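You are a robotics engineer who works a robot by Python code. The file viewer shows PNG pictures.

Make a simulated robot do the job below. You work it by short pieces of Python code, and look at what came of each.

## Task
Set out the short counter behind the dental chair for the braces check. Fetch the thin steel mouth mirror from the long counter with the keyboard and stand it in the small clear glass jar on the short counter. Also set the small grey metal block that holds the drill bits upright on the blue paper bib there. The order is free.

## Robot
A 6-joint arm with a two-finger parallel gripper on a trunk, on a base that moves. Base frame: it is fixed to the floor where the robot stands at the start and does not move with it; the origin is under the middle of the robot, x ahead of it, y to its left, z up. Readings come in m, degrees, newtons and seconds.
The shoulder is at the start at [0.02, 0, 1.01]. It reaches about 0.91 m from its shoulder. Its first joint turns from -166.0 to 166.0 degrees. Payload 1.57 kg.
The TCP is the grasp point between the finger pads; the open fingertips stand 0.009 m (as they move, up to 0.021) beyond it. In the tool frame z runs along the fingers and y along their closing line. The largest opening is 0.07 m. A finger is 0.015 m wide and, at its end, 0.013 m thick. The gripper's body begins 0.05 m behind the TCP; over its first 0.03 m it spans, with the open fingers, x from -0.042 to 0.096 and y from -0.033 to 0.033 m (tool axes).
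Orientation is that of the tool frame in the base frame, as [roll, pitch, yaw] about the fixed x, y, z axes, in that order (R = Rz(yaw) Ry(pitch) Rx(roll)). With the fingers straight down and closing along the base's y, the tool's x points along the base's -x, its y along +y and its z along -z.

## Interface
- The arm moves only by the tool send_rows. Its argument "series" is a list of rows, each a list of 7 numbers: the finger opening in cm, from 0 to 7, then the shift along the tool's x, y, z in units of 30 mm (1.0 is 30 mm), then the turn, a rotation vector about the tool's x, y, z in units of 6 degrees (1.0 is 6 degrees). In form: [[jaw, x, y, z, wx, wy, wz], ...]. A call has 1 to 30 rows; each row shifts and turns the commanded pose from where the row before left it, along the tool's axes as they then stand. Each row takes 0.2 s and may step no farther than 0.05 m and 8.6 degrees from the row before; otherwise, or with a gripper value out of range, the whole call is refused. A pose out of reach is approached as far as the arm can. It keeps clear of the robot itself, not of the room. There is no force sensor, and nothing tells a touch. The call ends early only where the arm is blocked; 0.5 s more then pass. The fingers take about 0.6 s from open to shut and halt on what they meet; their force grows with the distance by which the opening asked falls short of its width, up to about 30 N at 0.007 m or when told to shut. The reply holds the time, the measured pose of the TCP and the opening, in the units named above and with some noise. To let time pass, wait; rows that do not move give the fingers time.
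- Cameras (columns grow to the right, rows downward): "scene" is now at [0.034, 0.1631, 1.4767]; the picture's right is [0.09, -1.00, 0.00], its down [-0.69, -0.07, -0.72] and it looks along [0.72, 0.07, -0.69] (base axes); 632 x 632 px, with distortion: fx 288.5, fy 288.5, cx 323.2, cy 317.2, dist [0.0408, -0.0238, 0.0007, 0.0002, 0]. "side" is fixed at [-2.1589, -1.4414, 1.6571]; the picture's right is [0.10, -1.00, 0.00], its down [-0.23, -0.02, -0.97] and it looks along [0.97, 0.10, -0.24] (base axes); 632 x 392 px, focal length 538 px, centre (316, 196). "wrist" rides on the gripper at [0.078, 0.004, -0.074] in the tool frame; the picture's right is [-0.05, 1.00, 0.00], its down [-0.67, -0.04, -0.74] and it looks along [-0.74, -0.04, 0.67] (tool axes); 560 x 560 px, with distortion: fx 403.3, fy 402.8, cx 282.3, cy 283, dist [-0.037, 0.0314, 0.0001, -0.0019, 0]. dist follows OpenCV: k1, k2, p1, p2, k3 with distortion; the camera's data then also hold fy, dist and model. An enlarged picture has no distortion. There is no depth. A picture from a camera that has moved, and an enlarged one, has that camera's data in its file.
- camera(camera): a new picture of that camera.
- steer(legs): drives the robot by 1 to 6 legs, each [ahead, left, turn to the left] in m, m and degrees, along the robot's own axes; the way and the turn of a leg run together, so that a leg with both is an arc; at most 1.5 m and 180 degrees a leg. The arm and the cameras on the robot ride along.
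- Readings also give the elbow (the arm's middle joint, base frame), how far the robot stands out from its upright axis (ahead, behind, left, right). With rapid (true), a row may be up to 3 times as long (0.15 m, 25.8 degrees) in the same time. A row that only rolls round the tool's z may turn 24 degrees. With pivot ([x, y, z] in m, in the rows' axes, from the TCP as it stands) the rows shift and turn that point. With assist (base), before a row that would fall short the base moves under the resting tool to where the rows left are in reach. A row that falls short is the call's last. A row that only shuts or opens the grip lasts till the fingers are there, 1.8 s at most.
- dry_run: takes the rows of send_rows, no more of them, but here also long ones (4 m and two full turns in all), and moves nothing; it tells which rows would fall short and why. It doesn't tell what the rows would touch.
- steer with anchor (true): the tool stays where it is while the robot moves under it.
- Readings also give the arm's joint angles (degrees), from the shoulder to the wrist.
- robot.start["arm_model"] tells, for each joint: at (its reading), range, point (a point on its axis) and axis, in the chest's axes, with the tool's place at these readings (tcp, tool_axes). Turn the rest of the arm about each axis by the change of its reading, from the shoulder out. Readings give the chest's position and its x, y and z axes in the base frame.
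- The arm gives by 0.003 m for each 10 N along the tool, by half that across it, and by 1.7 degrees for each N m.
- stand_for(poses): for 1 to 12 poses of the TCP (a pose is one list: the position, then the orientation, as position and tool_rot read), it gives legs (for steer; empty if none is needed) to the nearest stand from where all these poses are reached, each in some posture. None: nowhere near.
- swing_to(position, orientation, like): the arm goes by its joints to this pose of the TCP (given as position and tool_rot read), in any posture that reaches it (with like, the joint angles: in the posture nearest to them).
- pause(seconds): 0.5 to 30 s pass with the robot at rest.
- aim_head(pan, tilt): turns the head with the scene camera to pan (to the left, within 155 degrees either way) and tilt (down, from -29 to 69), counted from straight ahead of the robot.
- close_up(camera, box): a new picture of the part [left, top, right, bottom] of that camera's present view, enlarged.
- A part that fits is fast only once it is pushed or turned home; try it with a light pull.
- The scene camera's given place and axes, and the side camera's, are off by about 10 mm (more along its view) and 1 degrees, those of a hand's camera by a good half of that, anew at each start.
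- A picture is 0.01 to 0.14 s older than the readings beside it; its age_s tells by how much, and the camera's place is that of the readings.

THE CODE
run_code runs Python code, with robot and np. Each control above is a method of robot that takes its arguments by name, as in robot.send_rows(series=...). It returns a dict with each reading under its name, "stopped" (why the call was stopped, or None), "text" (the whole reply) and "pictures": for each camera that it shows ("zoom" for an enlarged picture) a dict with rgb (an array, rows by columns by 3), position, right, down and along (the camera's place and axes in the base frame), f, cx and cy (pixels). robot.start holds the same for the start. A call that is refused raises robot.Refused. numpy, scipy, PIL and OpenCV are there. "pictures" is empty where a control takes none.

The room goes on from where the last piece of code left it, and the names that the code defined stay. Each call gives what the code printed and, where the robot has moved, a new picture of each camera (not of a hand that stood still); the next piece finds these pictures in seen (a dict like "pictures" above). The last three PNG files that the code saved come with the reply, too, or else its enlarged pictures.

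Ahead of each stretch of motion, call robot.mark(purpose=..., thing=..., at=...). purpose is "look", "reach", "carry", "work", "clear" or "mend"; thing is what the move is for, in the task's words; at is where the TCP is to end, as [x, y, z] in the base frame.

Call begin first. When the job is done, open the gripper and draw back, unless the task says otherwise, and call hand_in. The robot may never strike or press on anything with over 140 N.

Request:
begin()

```text
The code runs in /workdir/runs/start0.
time: 0.0
position: [0.3879, -0.1028, 1.1868]
tool_rot: [180.0, 0.0, -180.0]
opening: 0.0698
joint angles: [15.7, -2.5, 0.0, 97.6, 0.0, 84.9, -15.7]
elbow: [0.0431, -0.008, 1.375]
robot x, y, heading: [-0.0012, -0.0009, 0.3]
stands out: [0.437, 0.37, 0.32, 0.327]
chest position: [0.001, 0.0004, 1.0089]
chest axes: [[1.0, 0.0, -0.0008], [0.0, 1.0, -0.0004], [0.0008, 0.0004, 1.0]]
head pan, tilt: [5.4, 43.7]
at 0 s; pictures: scene, wrist, side
```

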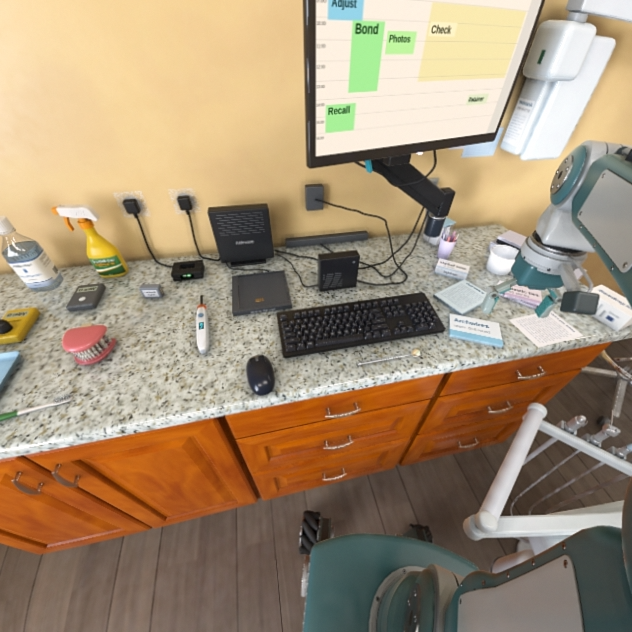

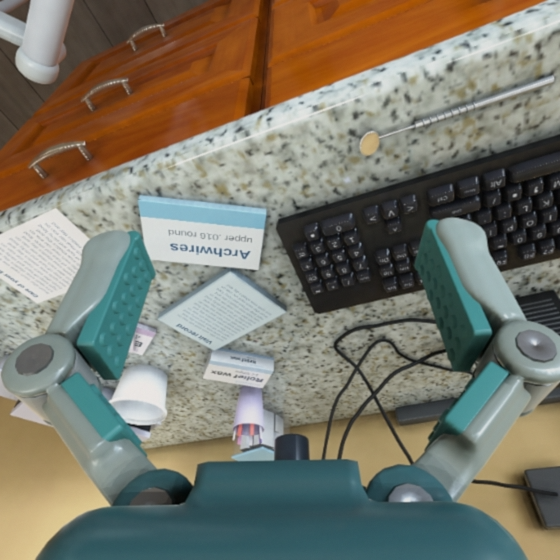

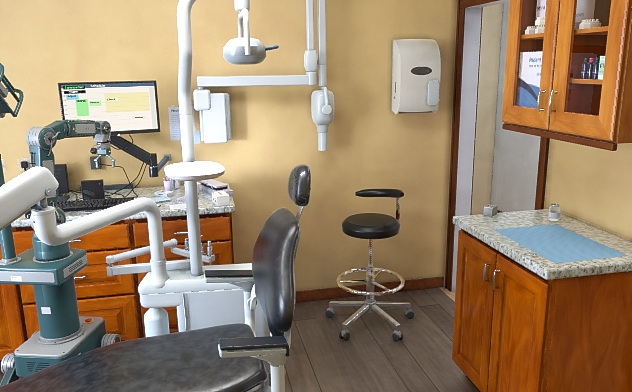

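```python
import json
print({k:v for k,v in robot.start.items() if k not in ('pictures','text')})
print(robot.start.get('text'))
for k,p in robot.start['pictures'].items():
    print(k,{a:b for a,b in p.items() if a!='rgb'})
from PIL import Image
def cu(cam,box,name=None):
    r=robot.close_up(camera=cam,box=box)
    p=r['pictures']['zoom']
    if name: Image.fromarray(p['rgb']).save(name)
    return p
z1=cu('side',[440,170,632,300],'a.png')
z2=cu('scene',[330,310,450,400],'b.png')
z3=cu('scene',[0,220,230,440],'c.png')
print({a:b for a,b in z1.items() if a!='rgb'}, z1['rgb'].shape)
```

```text
{'stopped': None, 'time': 0.0, 'position': [0.3879, -0.1028, 1.1868], 'tool_rot': [180.0, 0.0, -180.0], 'opening': 0.0698, 'joint angles': [15.7, -2.5, 0.0, 97.6, 0.0, 84.9, -15.7], 'elbow': [0.0431, -0.008, 1.375], 'robot x, y, heading': [-0.0012, -0.0009, 0.3], 'stands out': [0.437, 0.37, 0.32, 0.327], 'chest position': [0.001, 0.0004, 1.0089], 'chest axes': [[1.0, 0.0, -0.0008], [0.0, 1.0, -0.0004], [0.0008, 0.0004, 1.0]], 'head pan, tilt': [5.4, 43.7], 'arm_model': {'at': [15.69, -2.5, 0.0, 97.62, -0.01, 84.88, -15.69], 'range': [[-164.0, 164.0], [-84.0, 118.0], [0.0, 0.0], [2.0, 147.0], [-164.0, 164.0], [-115.0, 115.0], [-172.0, 172.0]], 'point': [[0.0194, -0.0004, -0.1664], [0.0192, -0.0004, 0.0011], [0.0146, 0.0008, 0.1097], [0.0403, -0.0066, 0.3646], [0.1533, -0.0384, 0.3924], [0.3867, -0.1039, 0.3708], [0.3867, -0.1039, 0.3008]], 'axis': [[0.0008, 0.0004, -1.0], [0.2704, 0.9627, 0.0006], [0.0, 0.0, 0.0], [0.2704, 0.9627, 0.0006], [0.959, -0.2693, -0.0885], [0.2704, 0.9627, 0.0005], [0.0008, 0.0003, -1.0]], 'slides': [False, False, False, False, False, False, False], 'tcp': [0.3868, -0.1038, 0.1797], 'tool_axes': [[-1.0, 0.0, -0.0008], [0.0, 1.0, 0.0003], [0.0008, 0.0003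, -1.0]]}}
time: 0.0
position: [0.3879, -0.1028, 1.1868]
tool_rot: [180.0, 0.0, -180.0]
opening: 0.0698
joint angles: [15.7, -2.5, 0.0, 97.6, 0.0, 84.9, -15.7]
elbow: [0.0431, -0.008, 1.375]
robot x, y, heading: [-0.0012, -0.0009, 0.3]
stands out: [0.437, 0.37, 0.32, 0.327]
chest position: [0.001, 0.0004, 1.0089]
chest axes: [[1.0, 0.0, -0.0008], [0.0, 1.0, -0.0004], [0.0008, 0.0004, 1.0]]
head pan, tilt: [5.4, 43.7]
scene {'position': array([0.034 , 0.1631, 1.4767]), 'right': array([ 9.370e-02, -9.956e-01,  4.000e-04]), 'down': array([-0.6886, -0.0651, -0.7222]), 'along': array([ 0.7191,  0.0674, -0.6917]), 'f': 288.5, 'cx': 323.2, 'cy': 317.2, 'fy': 288.5, 'dist': array([ 0.0408, -0.0238,  0.0007,  0.0002,  0.    ]), 'model': 'radial', 'age_s': 0.081}
wrist {'position': array([ 0.3098, -0.0979,  1.2604]), 'right': array([ 0.0526,  0.9986, -0.0011]), 'down': array([ 0.6676, -0.0344,  0.7437]), 'along': array([ 0.7427, -0.0398, -0.6685]), 'f': 403.3, 'cx': 282.3, 'cy': 283.0, 'fy': 402.8, 'dist': array([-0.037 ,  0.0314,  0.0001, -0.0019,  0.    ]), 'model': 'radial', 'age_s': 0.08}
side {'position': array([-2.1589, -1.4414,  1.6571]), 'right': array([ 0.0989, -0.9951,  0.    ]), 'down': array([-0.2347, -0.0233, -0.9718]), 'along': array([ 0.967 ,  0.0961, -0.2359]), 'f': 538.5, 'cx': 316.0, 'cy': 196.0, 'age_s': 0.073}
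{'position': array([-2.1589, -1.4414,  1.6571]), 'right': array([ 0.0989, -0.9951,  0.    ]), 'down': array([-0.2347, -0.0233, -0.9718]), 'along': array([ 0.967 ,  0.0961, -0.2359]), 'f': 1623.8, 'cx': -320.9, 'cy': 78.4, 'age_s': 0.073} (392, 632, 3)
at 0 s; pictures: a.png, b.png, c.png
```

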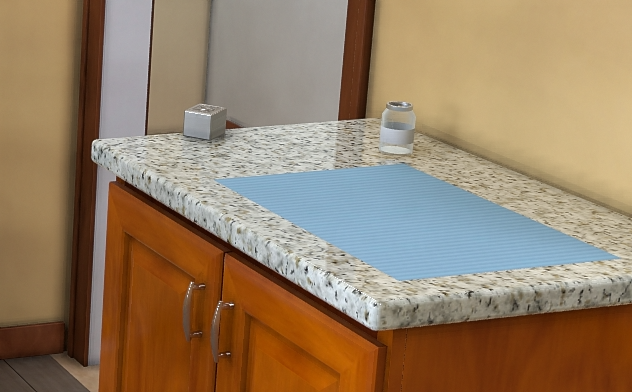

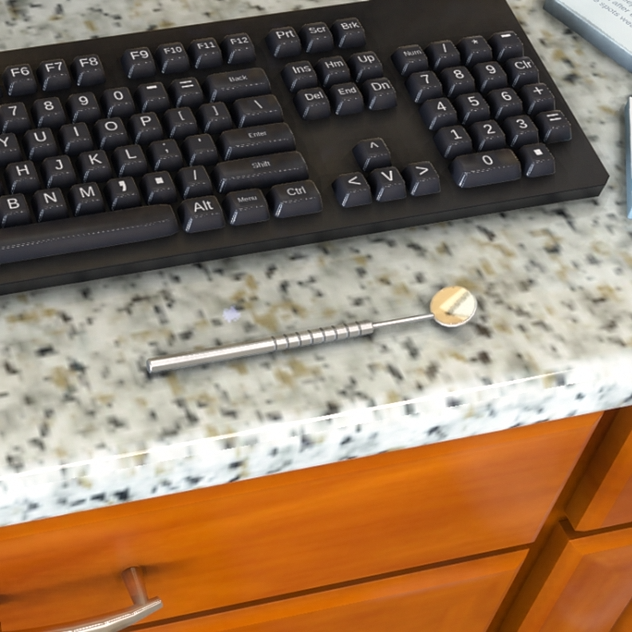

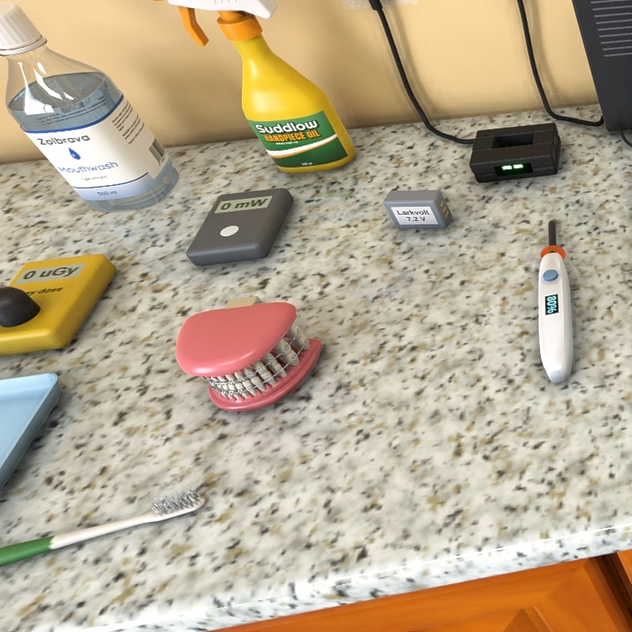

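```python
z4=cu('side',[470,190,520,230],'a.png')
z5=cu('side',[530,190,580,230],'b.png')
z6=cu('side',[0,130,330,392],'c.png')
```

```text
at 0 s; pictures: a.png, b.png, c.png
```

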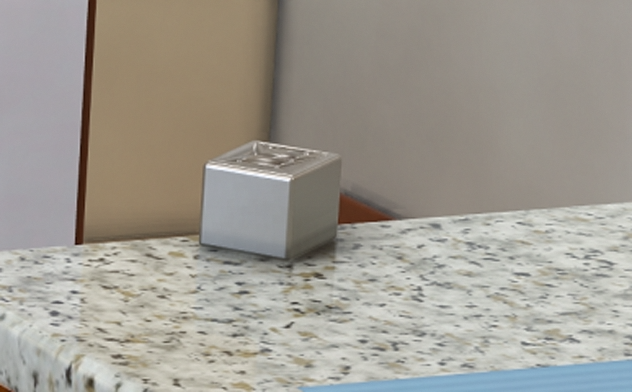

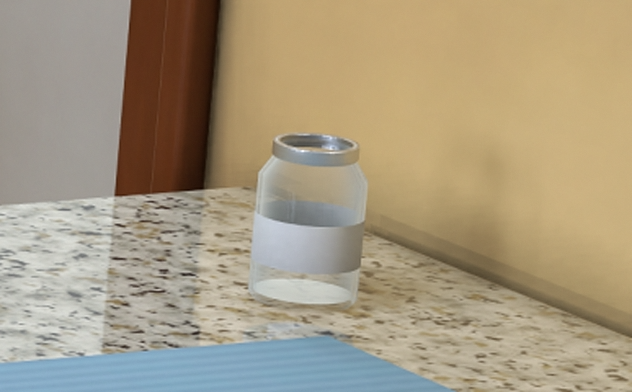

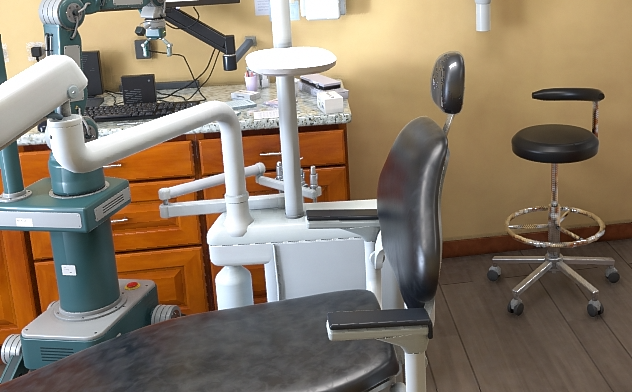

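```python
import cv2
from scipy.spatial.transform import Rotation as Rot
np.set_printoptions(precision=4,suppress=True)
def ray(p,u,v):
    fy=p.get('fy',p['f'])
    if 'dist' in p and p['dist'] is not None:
        K=np.array([[p['f'],0,p['cx']],[0,fy,p['cy']],[0,0,1]])
        x,y=cv2.undistortPointsIter(np.array([[[u,v]]],float),K,np.array(p['dist'],float),None,None,(3,50,1e-9))[0,0]
    else:
        x,y=(u-p['cx'])/p['f'],(v-p['cy'])/fy
    d=x*np.array(p['right'])+y*np.array(p['down'])+np.array(p['along'])
    return np.array(p['position']),d/np.linalg.norm(d)
def onz(p,u,v,z):
    o,d=ray(p,u,v); return o+d*(z-o[2])/d[2]
def tri(*obs):
    A=np.zeros((3,3));b=np.zeros(3);rs=[]
    for p,u,v in obs:
        o,d=ray(p,u,v);M=np.eye(3)-np.outer(d,d);A+=M;b+=M@o;rs.append((o,M))
    X=np.linalg.solve(A,b)
    return X,[round(float(np.linalg.norm(M@(X-o))),4) for o,M in rs]
def proj(p,X):
    X=np.array(X,float)-p['position']
    c=np.array([X@p['right'],X@p['down'],X@p['along']])
    K=np.array([[p['f'],0,p['cx']],[0,p.get('fy',p['f']),p['cy']],[0,0,1]])
    d=np.array(p.get('dist',np.zeros(5)),float)
    return cv2.projectPoints(c[None],np.zeros(3),np.zeros(3),K,d)[0][0,0]
S0=robot.start['pictures']
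w1=cu('wrist',[340,40,560,180],'a.png')
print(w1['rgb'].shape,{a:b for a,b in w1.items() if a!='rgb'})
print('head',tri((z2,454,305),(S0['wrist'],370,143)))
print('end',tri((z2,148,367),(S0['wrist'],553,79)))
for z in (0.86,0.9):
  for n,uv in dict(c1=(94,142),c2=(378,305),c3=(375,118),block=(205,138),jar=(397,150),b1=(215,180),b2=(405,164),b3=(620,258),b4=(400,281)).items():
    print(z,n,onz(z1,*uv,z))
s=S0['side']
for n,uv in dict(stoolw1=(330,312),stoolw2=(343,340),stoolw3=(398,340),stoolw4=(410,318),wallbase=(300,302),wall2=(445,287),cab1=(453,362),cab2=(480,392)).items():
    print(n,onz(s,*uv,0))
```

```text
(560, 560, 3) {'position': array([ 0.3098, -0.0979,  1.2604]), 'right': array([ 0.0526,  0.9986, -0.0011]), 'down': array([ 0.6676, -0.0344,  0.7437]), 'along': array([ 0.7427, -0.0398, -0.6685]), 'f': 1008.1, 'cx': -145.0, 'cy': 717.3, 'age_s': 0.08}
head (array([ 0.5079, -0.0247,  0.9143]), [0.0039, 0.0039])
end (array([0.455 , 0.1186, 0.919 ]), [0.0037, 0.0037])
0.86 c1 [ 0.7014 -1.9042  0.86  ]
0.86 c2 [-0.0631 -2.1611  0.86  ]
0.86 c3 [ 0.9228 -2.4575  0.86  ]
0.86 block [ 0.7481 -2.1078  0.86  ]
0.86 jar [ 0.7017 -2.4276  0.86  ]
0.86 b1 [ 0.4872 -2.0694  0.86  ]
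0.86 b2 [ 0.614 -2.413  0.86 ]
0.86 b3 [ 0.1586 -2.5628  0.86  ]
0.86 b4 [ 0.0319 -2.2194  0.86  ]
0.9 c1 [ 0.5578 -1.881   0.9   ]
0.9 c2 [-0.1683 -2.125   0.9   ]
0.9 c3 [ 0.7682 -2.4065  0.9   ]
0.9 block [ 0.6023 -2.0744  0.9   ]
0.9 jar [ 0.5582 -2.3781  0.9   ]
0.9 b1 [ 0.3544 -2.0379  0.9   ]
0.9 b2 [ 0.4748 -2.3642  0.9   ]
0.9 b3 [ 0.0423 -2.5065  0.9   ]
0.9 b4 [-0.078  -2.1804  0.9   ]
stoolw1 [ 1.2615 -1.1987  0.    ]
stoolw2 [ 0.8801 -1.3078  0.    ]
stoolw3 [ 0.9138 -1.6475  0.    ]
stoolw4 [ 1.2242 -1.7425  0.    ]
wallbase [ 1.4015 -0.9717  0.    ]
wall2 [ 1.7798 -2.047   0.    ]
cab1 [ 0.6876 -1.9497  0.    ]
cab2 [ 0.4034 -2.0469  0.    ]
at 0 s; pictures: a.png
```

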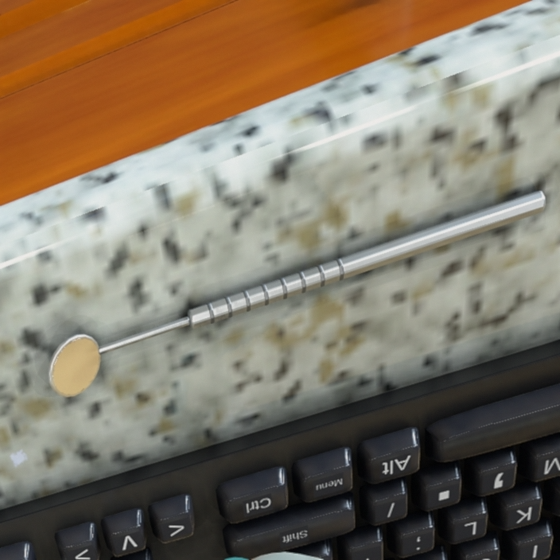

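```python
robot.mark(purpose="look",thing="way to the short counter",at=[0.388,-0.103,1.187])
r=robot.aim_head(pan=-90,tilt=35)
print(r['text'])
H1=r['pictures'].get('scene') or robot.camera(camera='scene')['pictures']['scene']
```

```text
time: 2.1
position: [0.3877, -0.1028, 1.1867]
tool_rot: [-179.9, -0.1, -180.0]
opening: 0.0698
joint angles: [15.7, -2.5, 0.0, 97.6, 0.0, 84.9, -15.7]
elbow: [0.0431, -0.008, 1.375]
robot x, y, heading: [-0.0012, -0.0009, 0.3]
stands out: [0.437, 0.37, 0.32, 0.327]
chest position: [0.0009, 0.0004, 1.0089]
chest axes: [[1.0, 0.0, -0.0007], [0.0, 1.0, -0.0004], [0.0007, 0.0004, 1.0]]
head pan, tilt: [-89.9, 35.1]
at 2 s; pictures: scene, wrist, side
```

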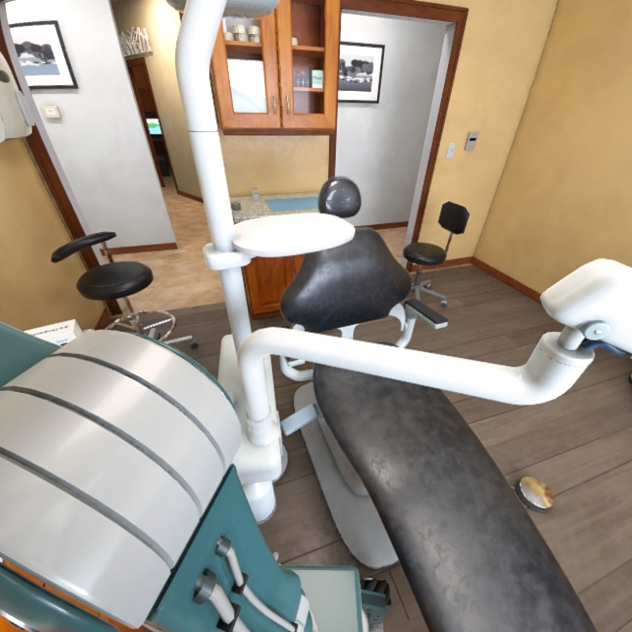

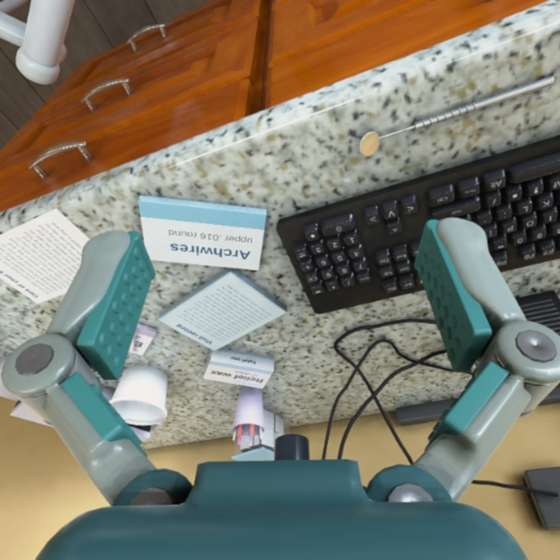

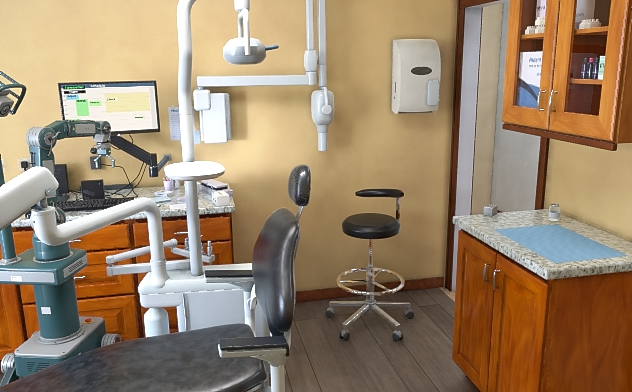

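```python
print({a:b for a,b in H1.items() if a!='rgb'})
h1a=cu('scene',[215,160,345,260],'a.png')
h1b=cu('scene',[220,175,280,225],'b.png')
r=robot.aim_head(pan=-155,tilt=40)
H2=r['pictures'].get('scene') or robot.camera(camera='scene')['pictures']['scene']
print({a:b for a,b in H2.items() if a!='rgb'})
```

```text
{'position': array([-0.0587,  0.0539,  1.4915]), 'right': array([-1.    , -0.0015,  0.0007]), 'down': array([-0.0015,  0.574 , -0.8188]), 'along': array([ 0.0008, -0.8188, -0.574 ]), 'f': 288.5, 'cx': 323.2, 'cy': 317.2, 'fy': 288.5, 'dist': array([ 0.0408, -0.0238,  0.0007,  0.0002,  0.    ]), 'model': 'radial', 'age_s': 0.09}
{'position': array([-0.1462,  0.1131,  1.483 ]), 'right': array([-0.4268,  0.9043, -0.0001]), 'down': array([ 0.5805,  0.2739, -0.7668]), 'along': array([-0.6934, -0.3273, -0.6419]), 'f': 288.5, 'cx': 323.2, 'cy': 317.2, 'fy': 288.5, 'dist': array([ 0.0408, -0.0238,  0.0007,  0.0002,  0.    ]), 'model': 'radial', 'age_s': 0.072}
at 4 s; pictures: scene, wrist, side, a.png, b.png
```

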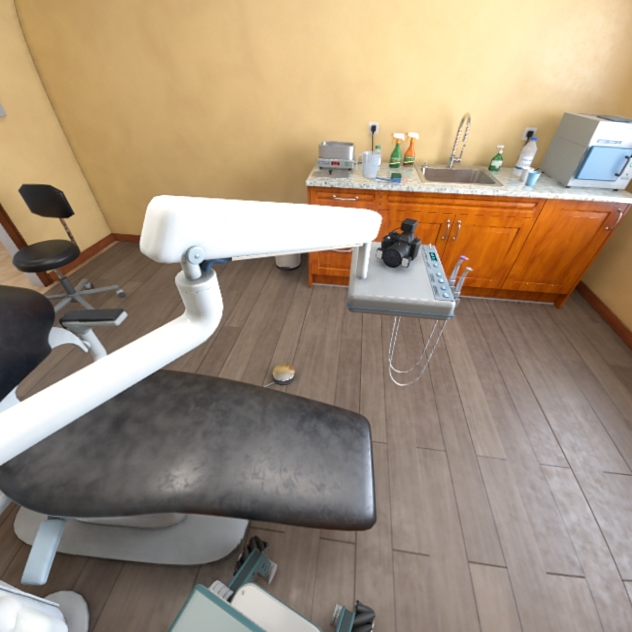

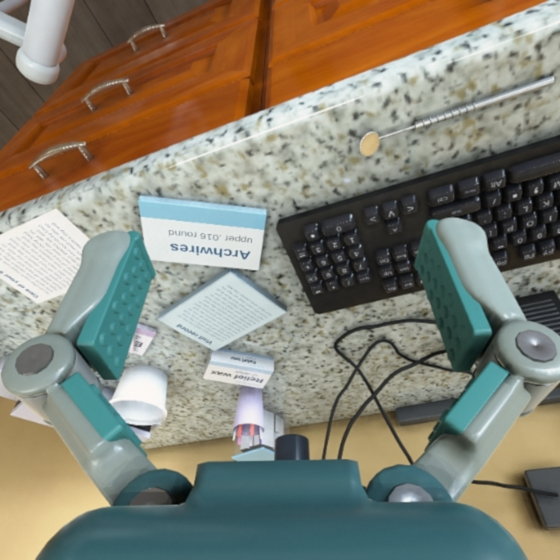

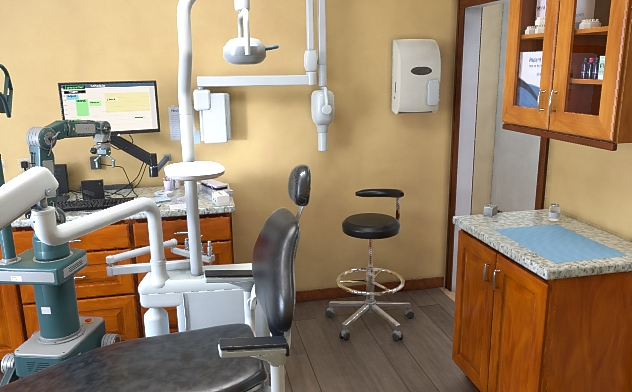

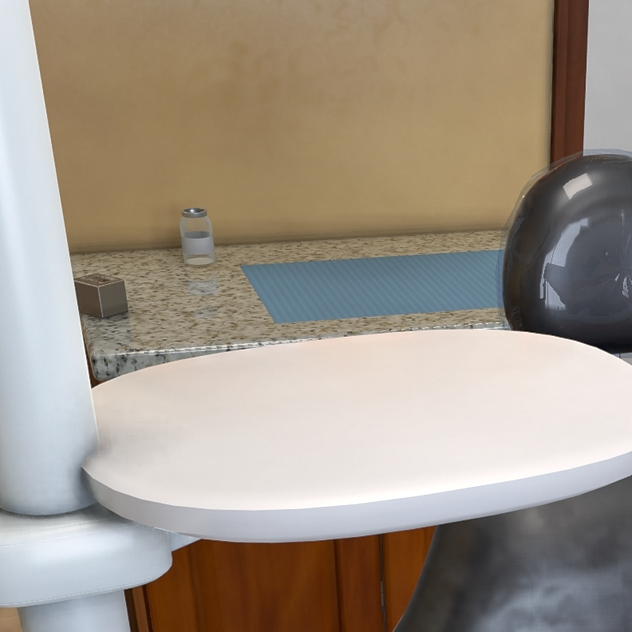

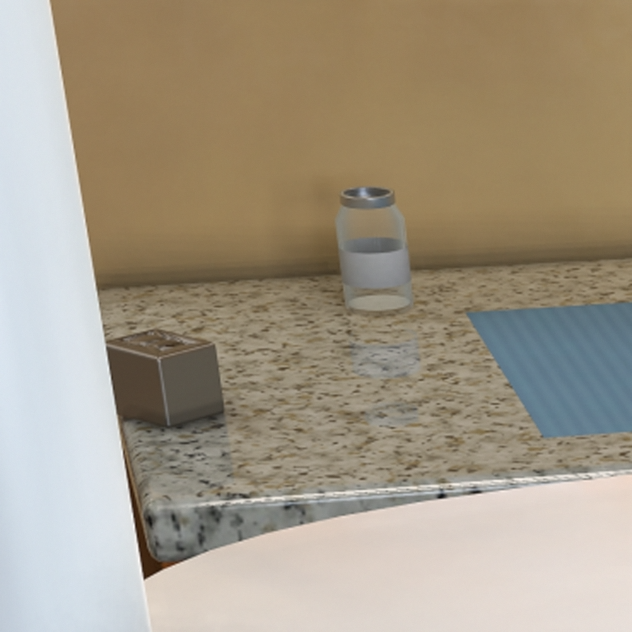

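```python
h2a=cu('scene',[290,100,550,260],'a.png')
h2b=cu('scene',[330,200,490,400],'b.png')
print('jar top',tri((z5,316,143),(h1b,368,193)))
print('jar bot',tri((z5,302,293),(h1b,379,303)))
print('bib c',tri((z1,405,164),(h1b,467,313)))
print('bib c',tri((z1,215,180),(h1b,541,437)))
for nm,p,u0,u1,v in (('jar',z5,251,364,240),('rim',z5,273,359,150),('mouth',z5,280,353,143)):
    X=tri((z5,316,143),(h1b,368,193))[0]
    d=(X-p['position'])@p['along']; print(nm,(u1-u0)*d/p['f'])
print('floor pts H2')
for n,uv in dict(sinkL=(309,286),sinkR=(563,308),pedal=(284,377),bin=(288,268),corner=(112,240),stool=(125,294),stool2=(85,285),wallR=(632,347),wallR2=(580,290),base1=(248,522),base2=(235,555)).items():
    print(n,onz(H2,*uv,0))
print('floor pts H1')
for n,uv in dict(pedal=(535,495),stoolA=(445,304),stoolA2=(412,285),stoolB=(193,346),cabL=(252,317),corner=(472,262),base1=(396,562),base2=(300,385),base3=(360,565)).items():
    print(n,onz(H1,*uv,0))
for z in (0.45,0.5,0.55,0.6):
    print(z,'chairfoot',onz(H2,368,420,z),onz(H2,375,525,z),onz(H2,160,370,z))
for z in (0.7,0.8,0.9,1.0):
    print(z,'tray',onz(H2,348,310,z),onz(H2,455,316,z),onz(H2,437,246,z),onz(H2,470,268,z))
```

```text
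jar top (array([ 0.4681, -2.3444,  1.0104]), [0.0089, 0.0089])
jar bot (array([ 0.4704, -2.3465,  0.9332]), [0.0093, 0.0093])
bib c (array([ 0.4045, -2.3405,  0.9286]), [0.0082, 0.0082])
bib c (array([ 0.3036, -2.0271,  0.9234]), [0.008, 0.008])
jar 0.055800657940244254
rim 0.04246775737045138
mouth 0.03604821265166222
floor pts H2
sinkL [-2.0966 -0.9518  0.    ]
sinkR [-2.6932  1.0808  0.    ]
pedal [-1.1015 -0.6155  0.    ]
bin [-2.2934 -1.2911  0.    ]
corner [-1.9648 -3.4371  0.    ]
stool [-1.2961 -2.344   0.    ]
stool2 [-1.2389 -2.794   0.    ]
wallR [-2.3814  1.4581  0.    ]
wallR2 [-3.0595  1.2519  0.    ]
base1 [-0.3711 -0.3506  0.    ]
base2 [-0.2585 -0.3303  0.    ]
floor pts H1
pedal [-1.0648 -0.6063  0.    ]
stoolA [-1.2224 -2.2974  0.    ]
stoolA2 [-1.0029 -2.6748  0.    ]
stoolB [ 0.9624 -1.6789  0.    ]
cabL [ 0.5837 -2.0754  0.    ]
corner [-1.8753 -3.2561  0.    ]
base1 [-0.3534 -0.3515  0.    ]
base2 [ 0.0984 -1.2784  0.    ]
base3 [-0.2069 -0.3415  0.    ]
0.45 chairfoot [-0.7724  0.0104  0.45  ] [-0.4578  0.1362  0.45  ] [-0.6091 -0.9242  0.45  ]
0.5 chairfoot [-0.7421  0.0154  0.5   ] [-0.4427  0.1351  0.5   ] [-0.5867 -0.874   0.5   ]
0.55 chairfoot [-0.7118  0.0204  0.55  ] [-0.4276  0.1339  0.55  ] [-0.5643 -0.8238  0.55  ]
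0.6 chairfoot [-0.6815  0.0253  0.6   ] [-0.4125  0.1328  0.6   ] [-0.5419 -0.7736  0.6   ]
0.7 tray [-1.0823 -0.2093  0.7   ] [-1.2366  0.213   0.7   ] [-1.8757  0.0434  0.7   ] [-1.6848  0.2386  0.7   ]
0.8 tray [-0.9628 -0.1681  0.8   ] [-1.0973  0.2003  0.8   ] [-1.6549  0.0523  0.8   ] [-1.4883  0.2226  0.8   ]
0.9 tray [-0.8432 -0.1269  0.9   ] [-0.9581  0.1875  0.9   ] [-1.434   0.0612  0.9   ] [-1.2918  0.2065  0.9   ]
1.0 tray [-0.7237 -0.0858  1.    ] [-0.8188  0.1748  1.    ] [-1.2131  0.0701  1.    ] [-1.0953  0.1905  1.    ]
at 4 s; pictures: a.png, b.png
```

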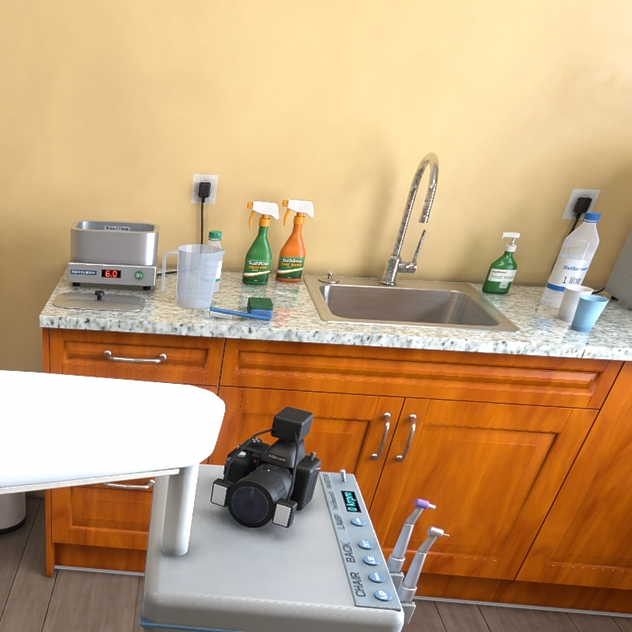

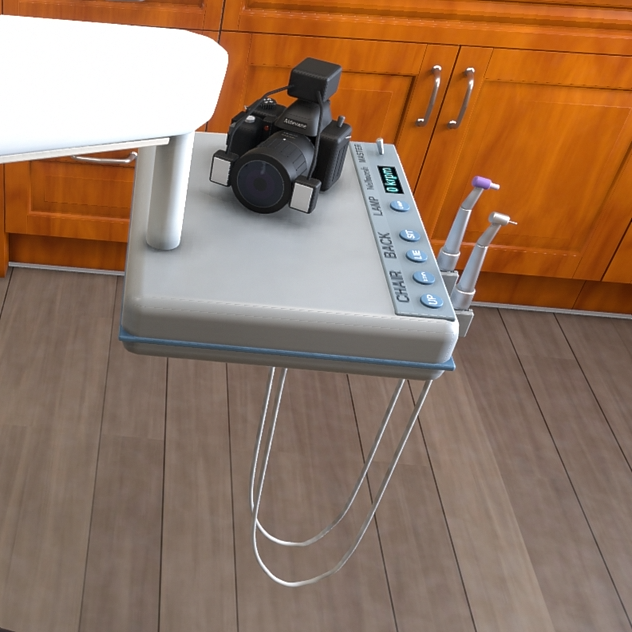

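```python
TH=np.radians(16.4)
RU=np.array([[np.cos(TH),np.sin(TH),0],[-np.sin(TH),np.cos(TH),0],[0,0,1]])
room=lambda X:RU@np.array(X,float)
unroom=lambda X:RU.T@np.array(X,float)
def T(n,*obs):
    X,e=tri(*obs); print(n,'base',X,'room',room(X),e); return X
T('headrest',(s,299,185),(H1,340,197))
T('smalltray',(s,195,168),(H1,293,230))
T('armrest far tip',(s,220,343),(H1,440,321))
T('backtop',(s,283,208),(H1,350,228))
T('arm joint',(H1,597,331),(H2,195,254))
T('arm joint',(H1,597,331),(H2,195,254),(s,41,202))
T('stoolB seat',(s,371,222),(H1,115,275))
T('stoolA seat',(H2,45,250),(H1,425,250))
T('cab corner',(s,503,127),(H1,222,133))
T('cab corner',(s,612,149),(H1,335,133))
for n,uv in dict(c1=(94,142),c2=(378,305),c3=(375,118),block=(205,138),jar=(397,150),b1=(215,180),b2=(405,164),b3=(620,258),b4=(400,281)).items():
    print(n,room(onz(z1,*uv,0.925)))
for n,uv in dict(e1=(0,457),e2=(230,411),e3=(440,370),e4=(610,338)).items():
    print(n,room(onz(S0['scene'],*uv,0.91)))
for n,uv in dict(sinkL=(309,286),sinkR=(563,308),pedal=(284,377),bin=(288,268),corner=(112,240),stool=(125,294),stool2=(85,285),wallR=(632,347),wallR2=(580,290),base1=(248,522),base2=(235,555)).items():
    print(n,room(onz(H2,*uv,0)))
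for n,uv in dict(a=(306,182),b=(631,200)).items(): print('sinktop',room(onz(H2,*uv,0.91)))
for z in (0.8,0.85,0.9,1.0):
    print(z,'tray',room(onz(H2,348,310,z)),room(onz(H2,455,316,z)),room(onz(H2,437,246,z)),room(onz(H2,470,268,z)))
for z in (0.45,0.55):
    print(z,'chairfoot',room(onz(H2,368,420,z)),room(onz(H2,375,525,z)),room(onz(H2,160,370,z)))
# wheels
for n,p,uv in (('rearR',H2,(255,550)),('rearL',H2,(362,615)),('frontL',S0['scene'],(312,530)),('frontR',S0['scene'],(420,535))):
    print(n,onz(p,*uv,0.1))
```

```text
headrest base [-0.1262 -1.1747  1.2112] room [-0.4527 -1.0913  1.2112] [0.0075, 0.0075]
smalltray base [ 0.0222 -0.7108  1.2368] room [-0.1794 -0.6882  1.2368] [0.0022, 0.0022]
armrest far tip base [-0.564  -0.9626  0.7568] room [-0.8128 -0.7642  0.7568] [0.0031, 0.0031]
backtop base [-0.1649 -1.1138  1.1171] room [-0.4726 -1.0219  1.1171] [0.0027, 0.0027]
arm joint base [-0.48   -0.3042  1.2233] room [-0.5464 -0.1563  1.2233] [0.0072, 0.0072]
arm joint base [-0.5028 -0.3348  1.2063] room [-0.5769 -0.1792  1.2063] [0.0117, 0.0068, 0.0103]
stoolB seat base [ 1.1442 -1.468   0.7049] room [ 0.6832 -1.7313  0.7049] [0.015, 0.015]
stoolA seat base [-0.9247 -2.2505  0.5816] room [-1.5225 -1.8979  0.5816] [0.0283, 0.0283]
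cab corner base [ 0.5735 -2.0943  1.3738] room [-0.0412 -2.171   1.3738] [0.0117, 0.0117]
cab corner base [-0.1369 -2.3125  1.3707] room [-0.7842 -2.1798  1.3707] [0.0067, 0.0067]
c1 [-0.0779 -1.9227  0.925 ]
c2 [-0.8181 -1.9508  0.925 ]
c3 [-0.0262 -2.4676  0.925 ]
block [-0.0895 -2.1142  0.925 ]
jar [-0.2133 -2.3839  0.925 ]
b1 [-0.3095 -2.0127  0.925 ]
b2 [-0.2868 -2.3483  0.925 ]
b3 [-0.7269 -2.3622  0.925 ]
b4 [-0.7495 -2.0268  0.925 ]
e1 [0.4039 0.7009 0.91  ]
e2 [0.4165 0.281  0.91  ]
e3 [ 0.4292 -0.2037  0.91  ]
e4 [ 0.4411 -0.6839  0.91  ]
sinkL [-2.28   -0.3212  0.    ]
sinkR [-2.2784  1.7973  0.    ]
pedal [-1.2305 -0.2795  0.    ]
bin [-2.5646 -0.5911  0.    ]
corner [-2.8553 -2.7425  0.    ]
stool [-1.9052 -1.8827  0.    ]
stool2 [-1.9774 -2.3305  0.    ]
wallR [-1.8728  2.0712  0.    ]
wallR2 [-2.5816  2.0648  0.    ]
base1 [-0.455  -0.2316  0.    ]
base2 [-0.3412 -0.2439  0.    ]
sinktop [-2.2068 -0.2981  0.91  ]
sinktop [-2.124   1.6635  0.91  ]
0.8 tray [-0.9711  0.1105  0.8   ] [-0.9961  0.5019  0.8   ] [-1.5728  0.5174  0.8   ] [-1.3649  0.6337  0.8   ]
0.85 tray [-0.9079  0.1134  0.85  ] [-0.9311  0.4762  0.85  ] [-1.4656  0.4905  0.85  ] [-1.273   0.5983  0.85  ]
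0.9 tray [-0.8447  0.1163  0.9   ] [-0.8661  0.4504  0.9   ] [-1.3583  0.4636  0.9   ] [-1.181   0.5629  0.9   ]
1.0 tray [-0.7184  0.122   1.    ] [-0.7361  0.3988  1.    ] [-1.1439  0.4098  1.    ] [-0.997  0.492  1.   ]
0.45 chairfoot [-0.7381  0.2281  0.45  ] [-0.4007  0.2599  0.45  ] [-0.8453 -0.7146  0.45  ]
0.55 chairfoot [-0.6771  0.2205  0.55  ] [-0.3724  0.2492  0.55  ] [-0.7739 -0.631   0.55  ]
rearR [-0.2948 -0.2416  0.1   ]
rearL [-0.3037  0.1808  0.1   ]
frontL [0.2784 0.2291 0.1   ]
frontR [ 0.3027 -0.1836  0.1   ]
at 4 s; pictures: none, as the robot has not moved
```

```python
AM=robot.start['arm_model']
AT=np.array(AM['at']);PT=np.array(AM['point']);AX=np.array(AM['axis']);RG=np.array(AM['range'])
def fk(q,pts=False):
    R=np.eye(3);t=np.zeros(3);P=[]
    for i in range(7):
        P.append(R@PT[i]+t)
        n=np.linalg.norm(AX[i])
        if n<1e-6: continue
        Ri=Rot.from_rotvec(AX[i]/n*np.radians(q[i]-AT[i])).as_matrix()
        ti=PT[i]-Ri@PT[i]
        t=R@ti+t;R=R@Ri
    p=R@np.array(AM['tcp'])+t;Rt=R@np.array(AM['tool_axes']).T
    return (p,Rt,P) if pts else (p,Rt)
from scipy.optimize import least_squares
IDX=[0,1,3,4,5,6]
def ik(p,R,q0):
    def f(x):
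        q=np.zeros(7);q[IDX]=x;pp,RR=fk(q)
        return np.r_[pp-p,0.2*Rot.from_matrix(R.T@RR).as_rotvec()]
    x0=np.clip(np.array(q0,float)[IDX],RG[IDX,0]+.01,RG[IDX,1]-.01)
    o=least_squares(f,x0,bounds=(RG[IDX,0],RG[IDX,1]),x_scale=50,xtol=1e-10,ftol=1e-10,gtol=1e-12)
    q=np.zeros(7);q[IDX]=o.x
    return q,np.linalg.norm(o.fun)
def Rof(r): return Rot.from_euler('xyz',r['tool_rot'],degrees=True).as_matrix()
def eul(R): return Rot.from_matrix(R).as_euler('xyz',degrees=True)
def Rdown(xdir):
    x=np.array([xdir[0],xdir[1],0.]);x/=np.linalg.norm(x);z=np.array([0,0,-1.]);return np.c_[x,np.cross(z,x),z]
def rows_from(p0,R0,poses,jaws):
    rows=[];p,R=np.array(p0,float),R0
    for (p1,R1),j in zip(poses,jaws):
        d=R.T@(np.array(p1)-p)/0.03;w=np.degrees(Rot.from_matrix(R.T@R1).as_rotvec())/6
        rows.append([float(j)]+[float(x) for x in d]+[float(x) for x in w]);p,R=np.array(p1),R1
    return rows
def prof(n,a=0.25):
    t=(np.arange(n)+.5)/n;v=np.minimum(1,np.minimum(t,1-t)/a);s=np.cumsum(v);return s/s[-1]
def line(p0,R0,p1,R1,n=None,vmax=0.04,wmax=8.0,ctrl=None):
    p0=np.array(p0,float);p1=np.array(p1,float)
    w=Rot.from_matrix(R0.T@R1).as_rotvec()
    def P(s): return p0+(p1-p0)*s if ctrl is None else (1-s)**2*p0+2*s*(1-s)*np.array(ctrl)+s*s*p1
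    if n is None:
        n=2
        while True:
            ss=np.r_[0,prof(n)]
            if max(np.linalg.norm(P(b)-P(a)) for a,b in zip(ss,ss[1:]))<=vmax and np.diff(ss).max()*np.degrees(np.linalg.norm(w))<=wmax: break
            n+=1
    return [(P(s),R0@Rot.from_rotvec(w*s).as_matrix()) for s in prof(n)]
# mirror, first estimate
E0,e=tri((z2,148,367),(w1,544,199));print(E0,e)
N0,e=tri((z2,373,327),(w1,190,318));print(N0,e)
Hd0,e=tri((z2,454,305),(w1,75,365));print(Hd0,e)
for z in (0.905,0.913,0.92):
    a,b,c=onz(w1,544,199,z),onz(w1,190,318,z),onz(w1,75,365,z);print(z,a,b,c,np.linalg.norm(a-b),np.linalg.norm(a-c))
print('kbd edge',onz(w1,300,452,0.92),onz(w1,550,360,0.92))
ax=(N0-E0);ax[2]=0;ax/=np.linalg.norm(ax);print(ax)
G0=E0+ax*0.1
cur_p=np.array([0.3878,-0.1028,1.1868]);cur_R=Rdown([-1,0])
R1=Rdown(ax);p1=np.array([G0[0],G0[1],1.02])
ps=line(cur_p,cur_R,p1,R1)
rows=rows_from(cur_p,cur_R,ps,[7]*len(ps));print(len(rows),p1)
print(robot.dry_run(series=rows)['text'])
print(ik(p1-[0.001,0.0004,1.0089],R1,AT))
```

```text
[0.4544 0.1186 0.9197] [0.0037, 0.0037]
[0.4922 0.0143 0.9133] [0.0037, 0.0037]
[ 0.5084 -0.0249  0.9137] [0.0039, 0.0039]
0.905 [0.457  0.1253 0.905 ] [0.4927 0.0149 0.905 ] [ 0.5091 -0.0251  0.905 ] 0.11606196998333464 0.1592105514540686
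0.913 [0.4536 0.1203 0.913 ] [0.4886 0.0123 0.913 ] [ 0.5047 -0.0268  0.913 ] 0.11344943267363661 0.1556267461315234
0.92 [0.4507 0.1159 0.92  ] [0.485  0.0101 0.92  ] [ 0.5007 -0.0282  0.92  ] 0.11116346252765082 0.1524909164742964
kbd edge [0.5421 0.0635 0.92  ] [0.5077 0.1432 0.92  ]
[ 0.34   -0.9404  0.    ]
19 [0.4884 0.0246 1.02  ]
every row is in reach
(array([  -3.0294,   15.994 ,    0.    ,  102.4434,   -0.0275,   61.6111,
       -106.8339]), np.float64(4.455334150236471e-12))
at 4 s; pictures: scene, wrist, side
```

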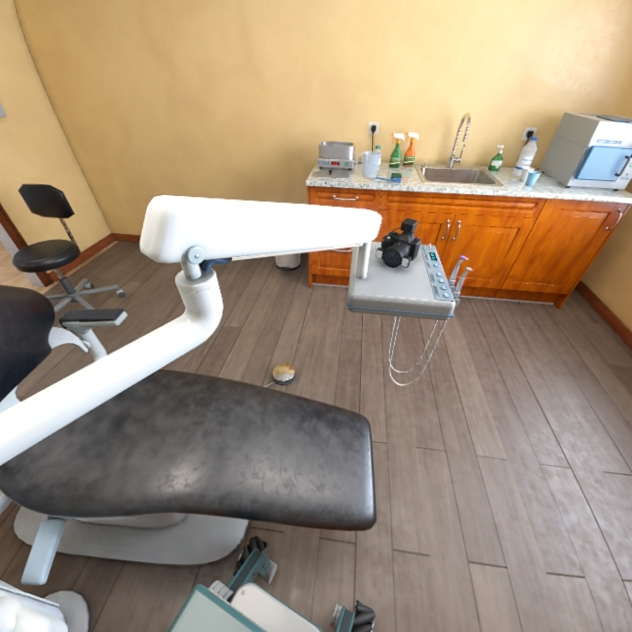

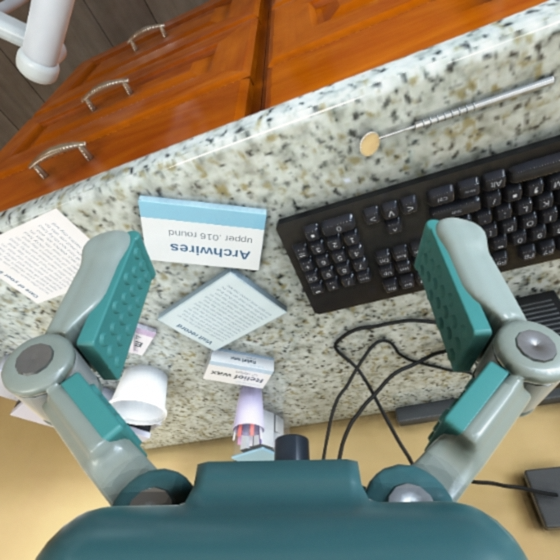

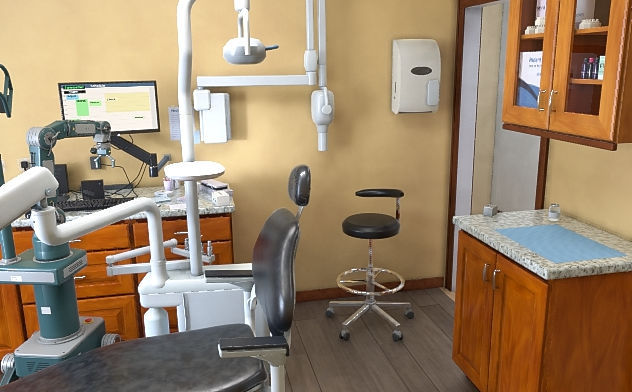

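```python
T('mon BR',(s,160,132),(S0['scene'],494,141))
T('mon TR?',(s,127,144),(S0['scene'],395,165))
print(room(onz(S0['scene'],307,168,1.27)))
W0=robot.camera(camera='wrist')['pictures']['wrist']
f0L=cu('wrist',[60,200,200,340],'a.png');f0R=cu('wrist',[380,190,520,330],'b.png')
w0g=cu('wrist',[300,20,560,280])
```

```text
mon BR base [ 0.9437 -0.1991  1.2751] room [ 0.849  -0.4575  1.2751] [0.0046, 0.0046]
mon TR? base [1.0022 0.038  1.1936] room [ 0.9722 -0.2465  1.1936] [0.0068, 0.0068]
[0.7658 0.0495 1.27  ]
at 4 s; pictures: a.png, b.png
```

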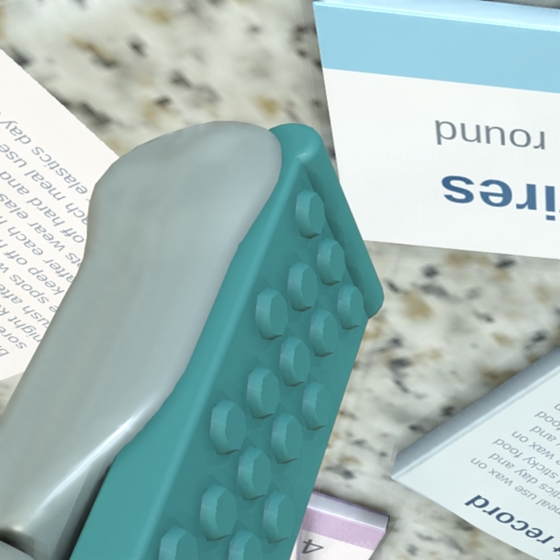

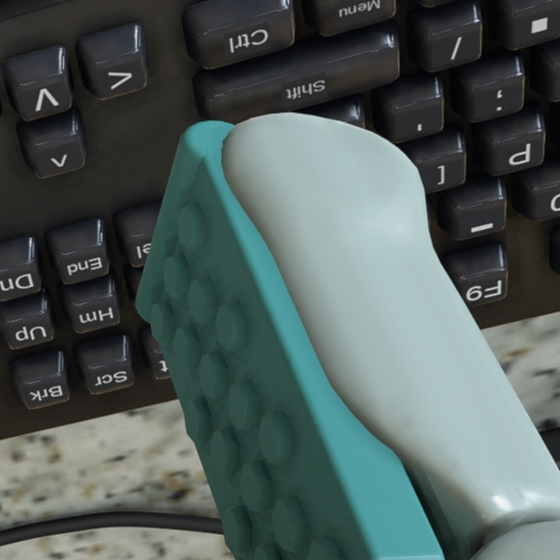

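```python
LOG=[]
def send(ps,jaws,**kw):
    global cur_p,cur_R,cur_j,last
    if np.isscalar(jaws): jaws=[jaws]*len(ps)
    rows=rows_from(cur_p,cur_R,ps,jaws)
    r=robot.send_rows(series=rows,**kw)
    cur_p,cur_R=np.array(ps[-1][0]),ps[-1][1];cur_j=jaws[-1];last=r
    print('stopped',r['stopped'],'t',r['time'],'pos',r['position'],'cmd',cur_p,'rot',r['tool_rot'],'cmd',eul(cur_R),'open',r['opening'],'q',r['joint angles'])
    LOG.append(r)
    return r
robot.mark(purpose="reach",thing="mouth mirror",at=[0.488,0.025,0.932])
robot.aim_head(pan=-5,tilt=48)
p1=np.array([G0[0],G0[1],1.005])
ps=line(cur_p,cur_R,p1,R1,ctrl=[G0[0]-0.01,G0[1]-0.012,1.13])
r=send(ps,list(np.linspace(6.8,3.0,len(ps))))
W1=robot.camera(camera='wrist')['pictures']['wrist']
print({a:b for a,b in W1.items() if a!='rgb'})
```

```text
stopped None t 11.5 pos [0.4881, 0.0245, 1.0082] cmd [0.4884 0.0246 1.005 ] rot [179.5, 0.0, -70.5] cmd [180.       0.     -70.1262] open 0.0303 q [-2.9, 16.6, 0.0, 103.5, -0.1, 60.2, -106.6]
{'position': array([ 0.5115, -0.0511,  1.0806]), 'right': array([-0.959 , -0.2836,  0.005 ]), 'down': array([-0.186 ,  0.6417,  0.7441]), 'along': array([-0.2142,  0.7125, -0.668 ]), 'f': 403.3, 'cx': 282.3, 'cy': 283.0, 'fy': 402.8, 'dist': array([-0.037 ,  0.0314,  0.0001, -0.0019,  0.    ]), 'model': 'radial', 'age_s': 0.084}
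at 12 s; pictures: scene, wrist, side
```

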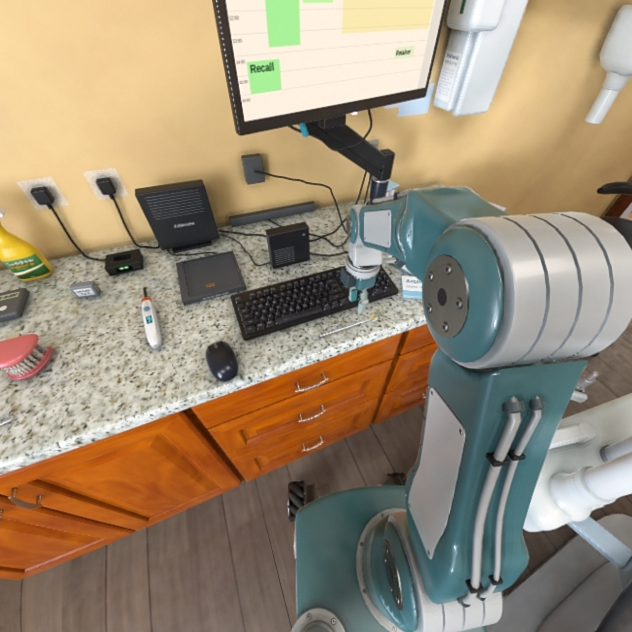

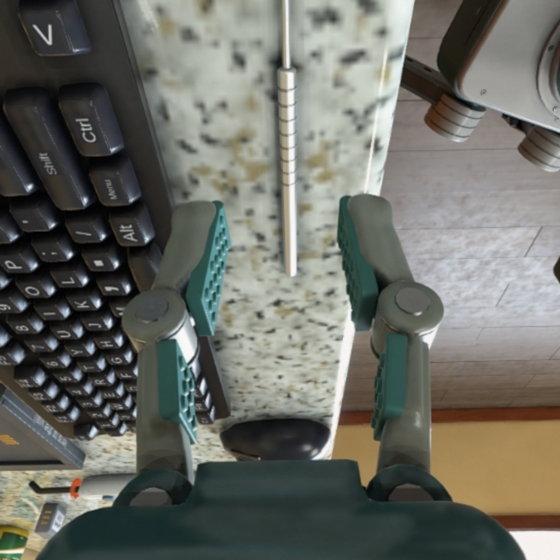

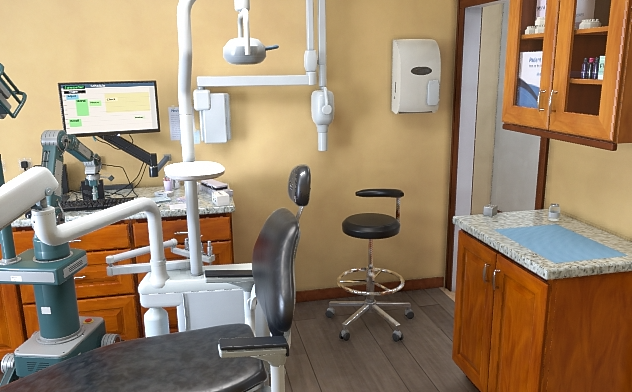

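```python
rr=robot.camera(camera='wrist');print(rr.keys(),rr['text'])
w1g=cu('wrist',[140,0,420,280],'a.png')
f1=cu('wrist',[190,170,390,370],'b.png')
def projN(p,X):
    X=np.array(X,float)-p['position']
    c=np.c_[X@p['right'],X@p['down'],X@p['along']]
    x,y=c[:,0]/c[:,2],c[:,1]/c[:,2]
    if 'dist' in p:
        k1,k2,p1_,p2_,k3=p['dist'];r2=x*x+y*y;g=1+k1*r2+k2*r2*r2+k3*r2**3
        x,y=x*g+2*p1_*x*y+p2_*(r2+2*x*x),y*g+p1_*(r2+2*y*y)+2*p2_*x*y
    return np.c_[p['f']*x+p['cx'],p.get('fy',p['f'])*y+p['cy']]
def ortho(p,c,z,half=0.1,res=0.0004):
    n=int(2*half/res);g=(np.arange(n)-n/2)*res
    XX,YY=np.meshgrid(c[0]+g,c[1]-g)
    uv=projN(p,np.c_[XX.ravel(),YY.ravel(),np.full(n*n,z)]).astype(np.float32)
    return cv2.remap(p['rgb'],uv[:,0].reshape(n,n),uv[:,1].reshape(n,n),cv2.INTER_CUBIC),XX,YY
c=[0.48,0.06]
oa,XX,YY=ortho(w0g,c,0.91);ob,_,_=ortho(w1g,c,0.91);oc,_,_=ortho(z2,c,0.91)
Image.fromarray(np.hstack([oa,ob,oc])).save('c.png')
print(tri((w1,544,199),(W1,291,274)),tri((w1,190,318),(W1,286,70)))
```

```text
dict_keys(['stopped', 'text', 'taken', 'pictures']) taken
(array([0.4543, 0.1212, 0.9107]), [0.0004, 0.0004]) (array([0.4912, 0.0116, 0.9068]), [0.0026, 0.0026])
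at 12 s; pictures: a.png, b.png, c.png
```

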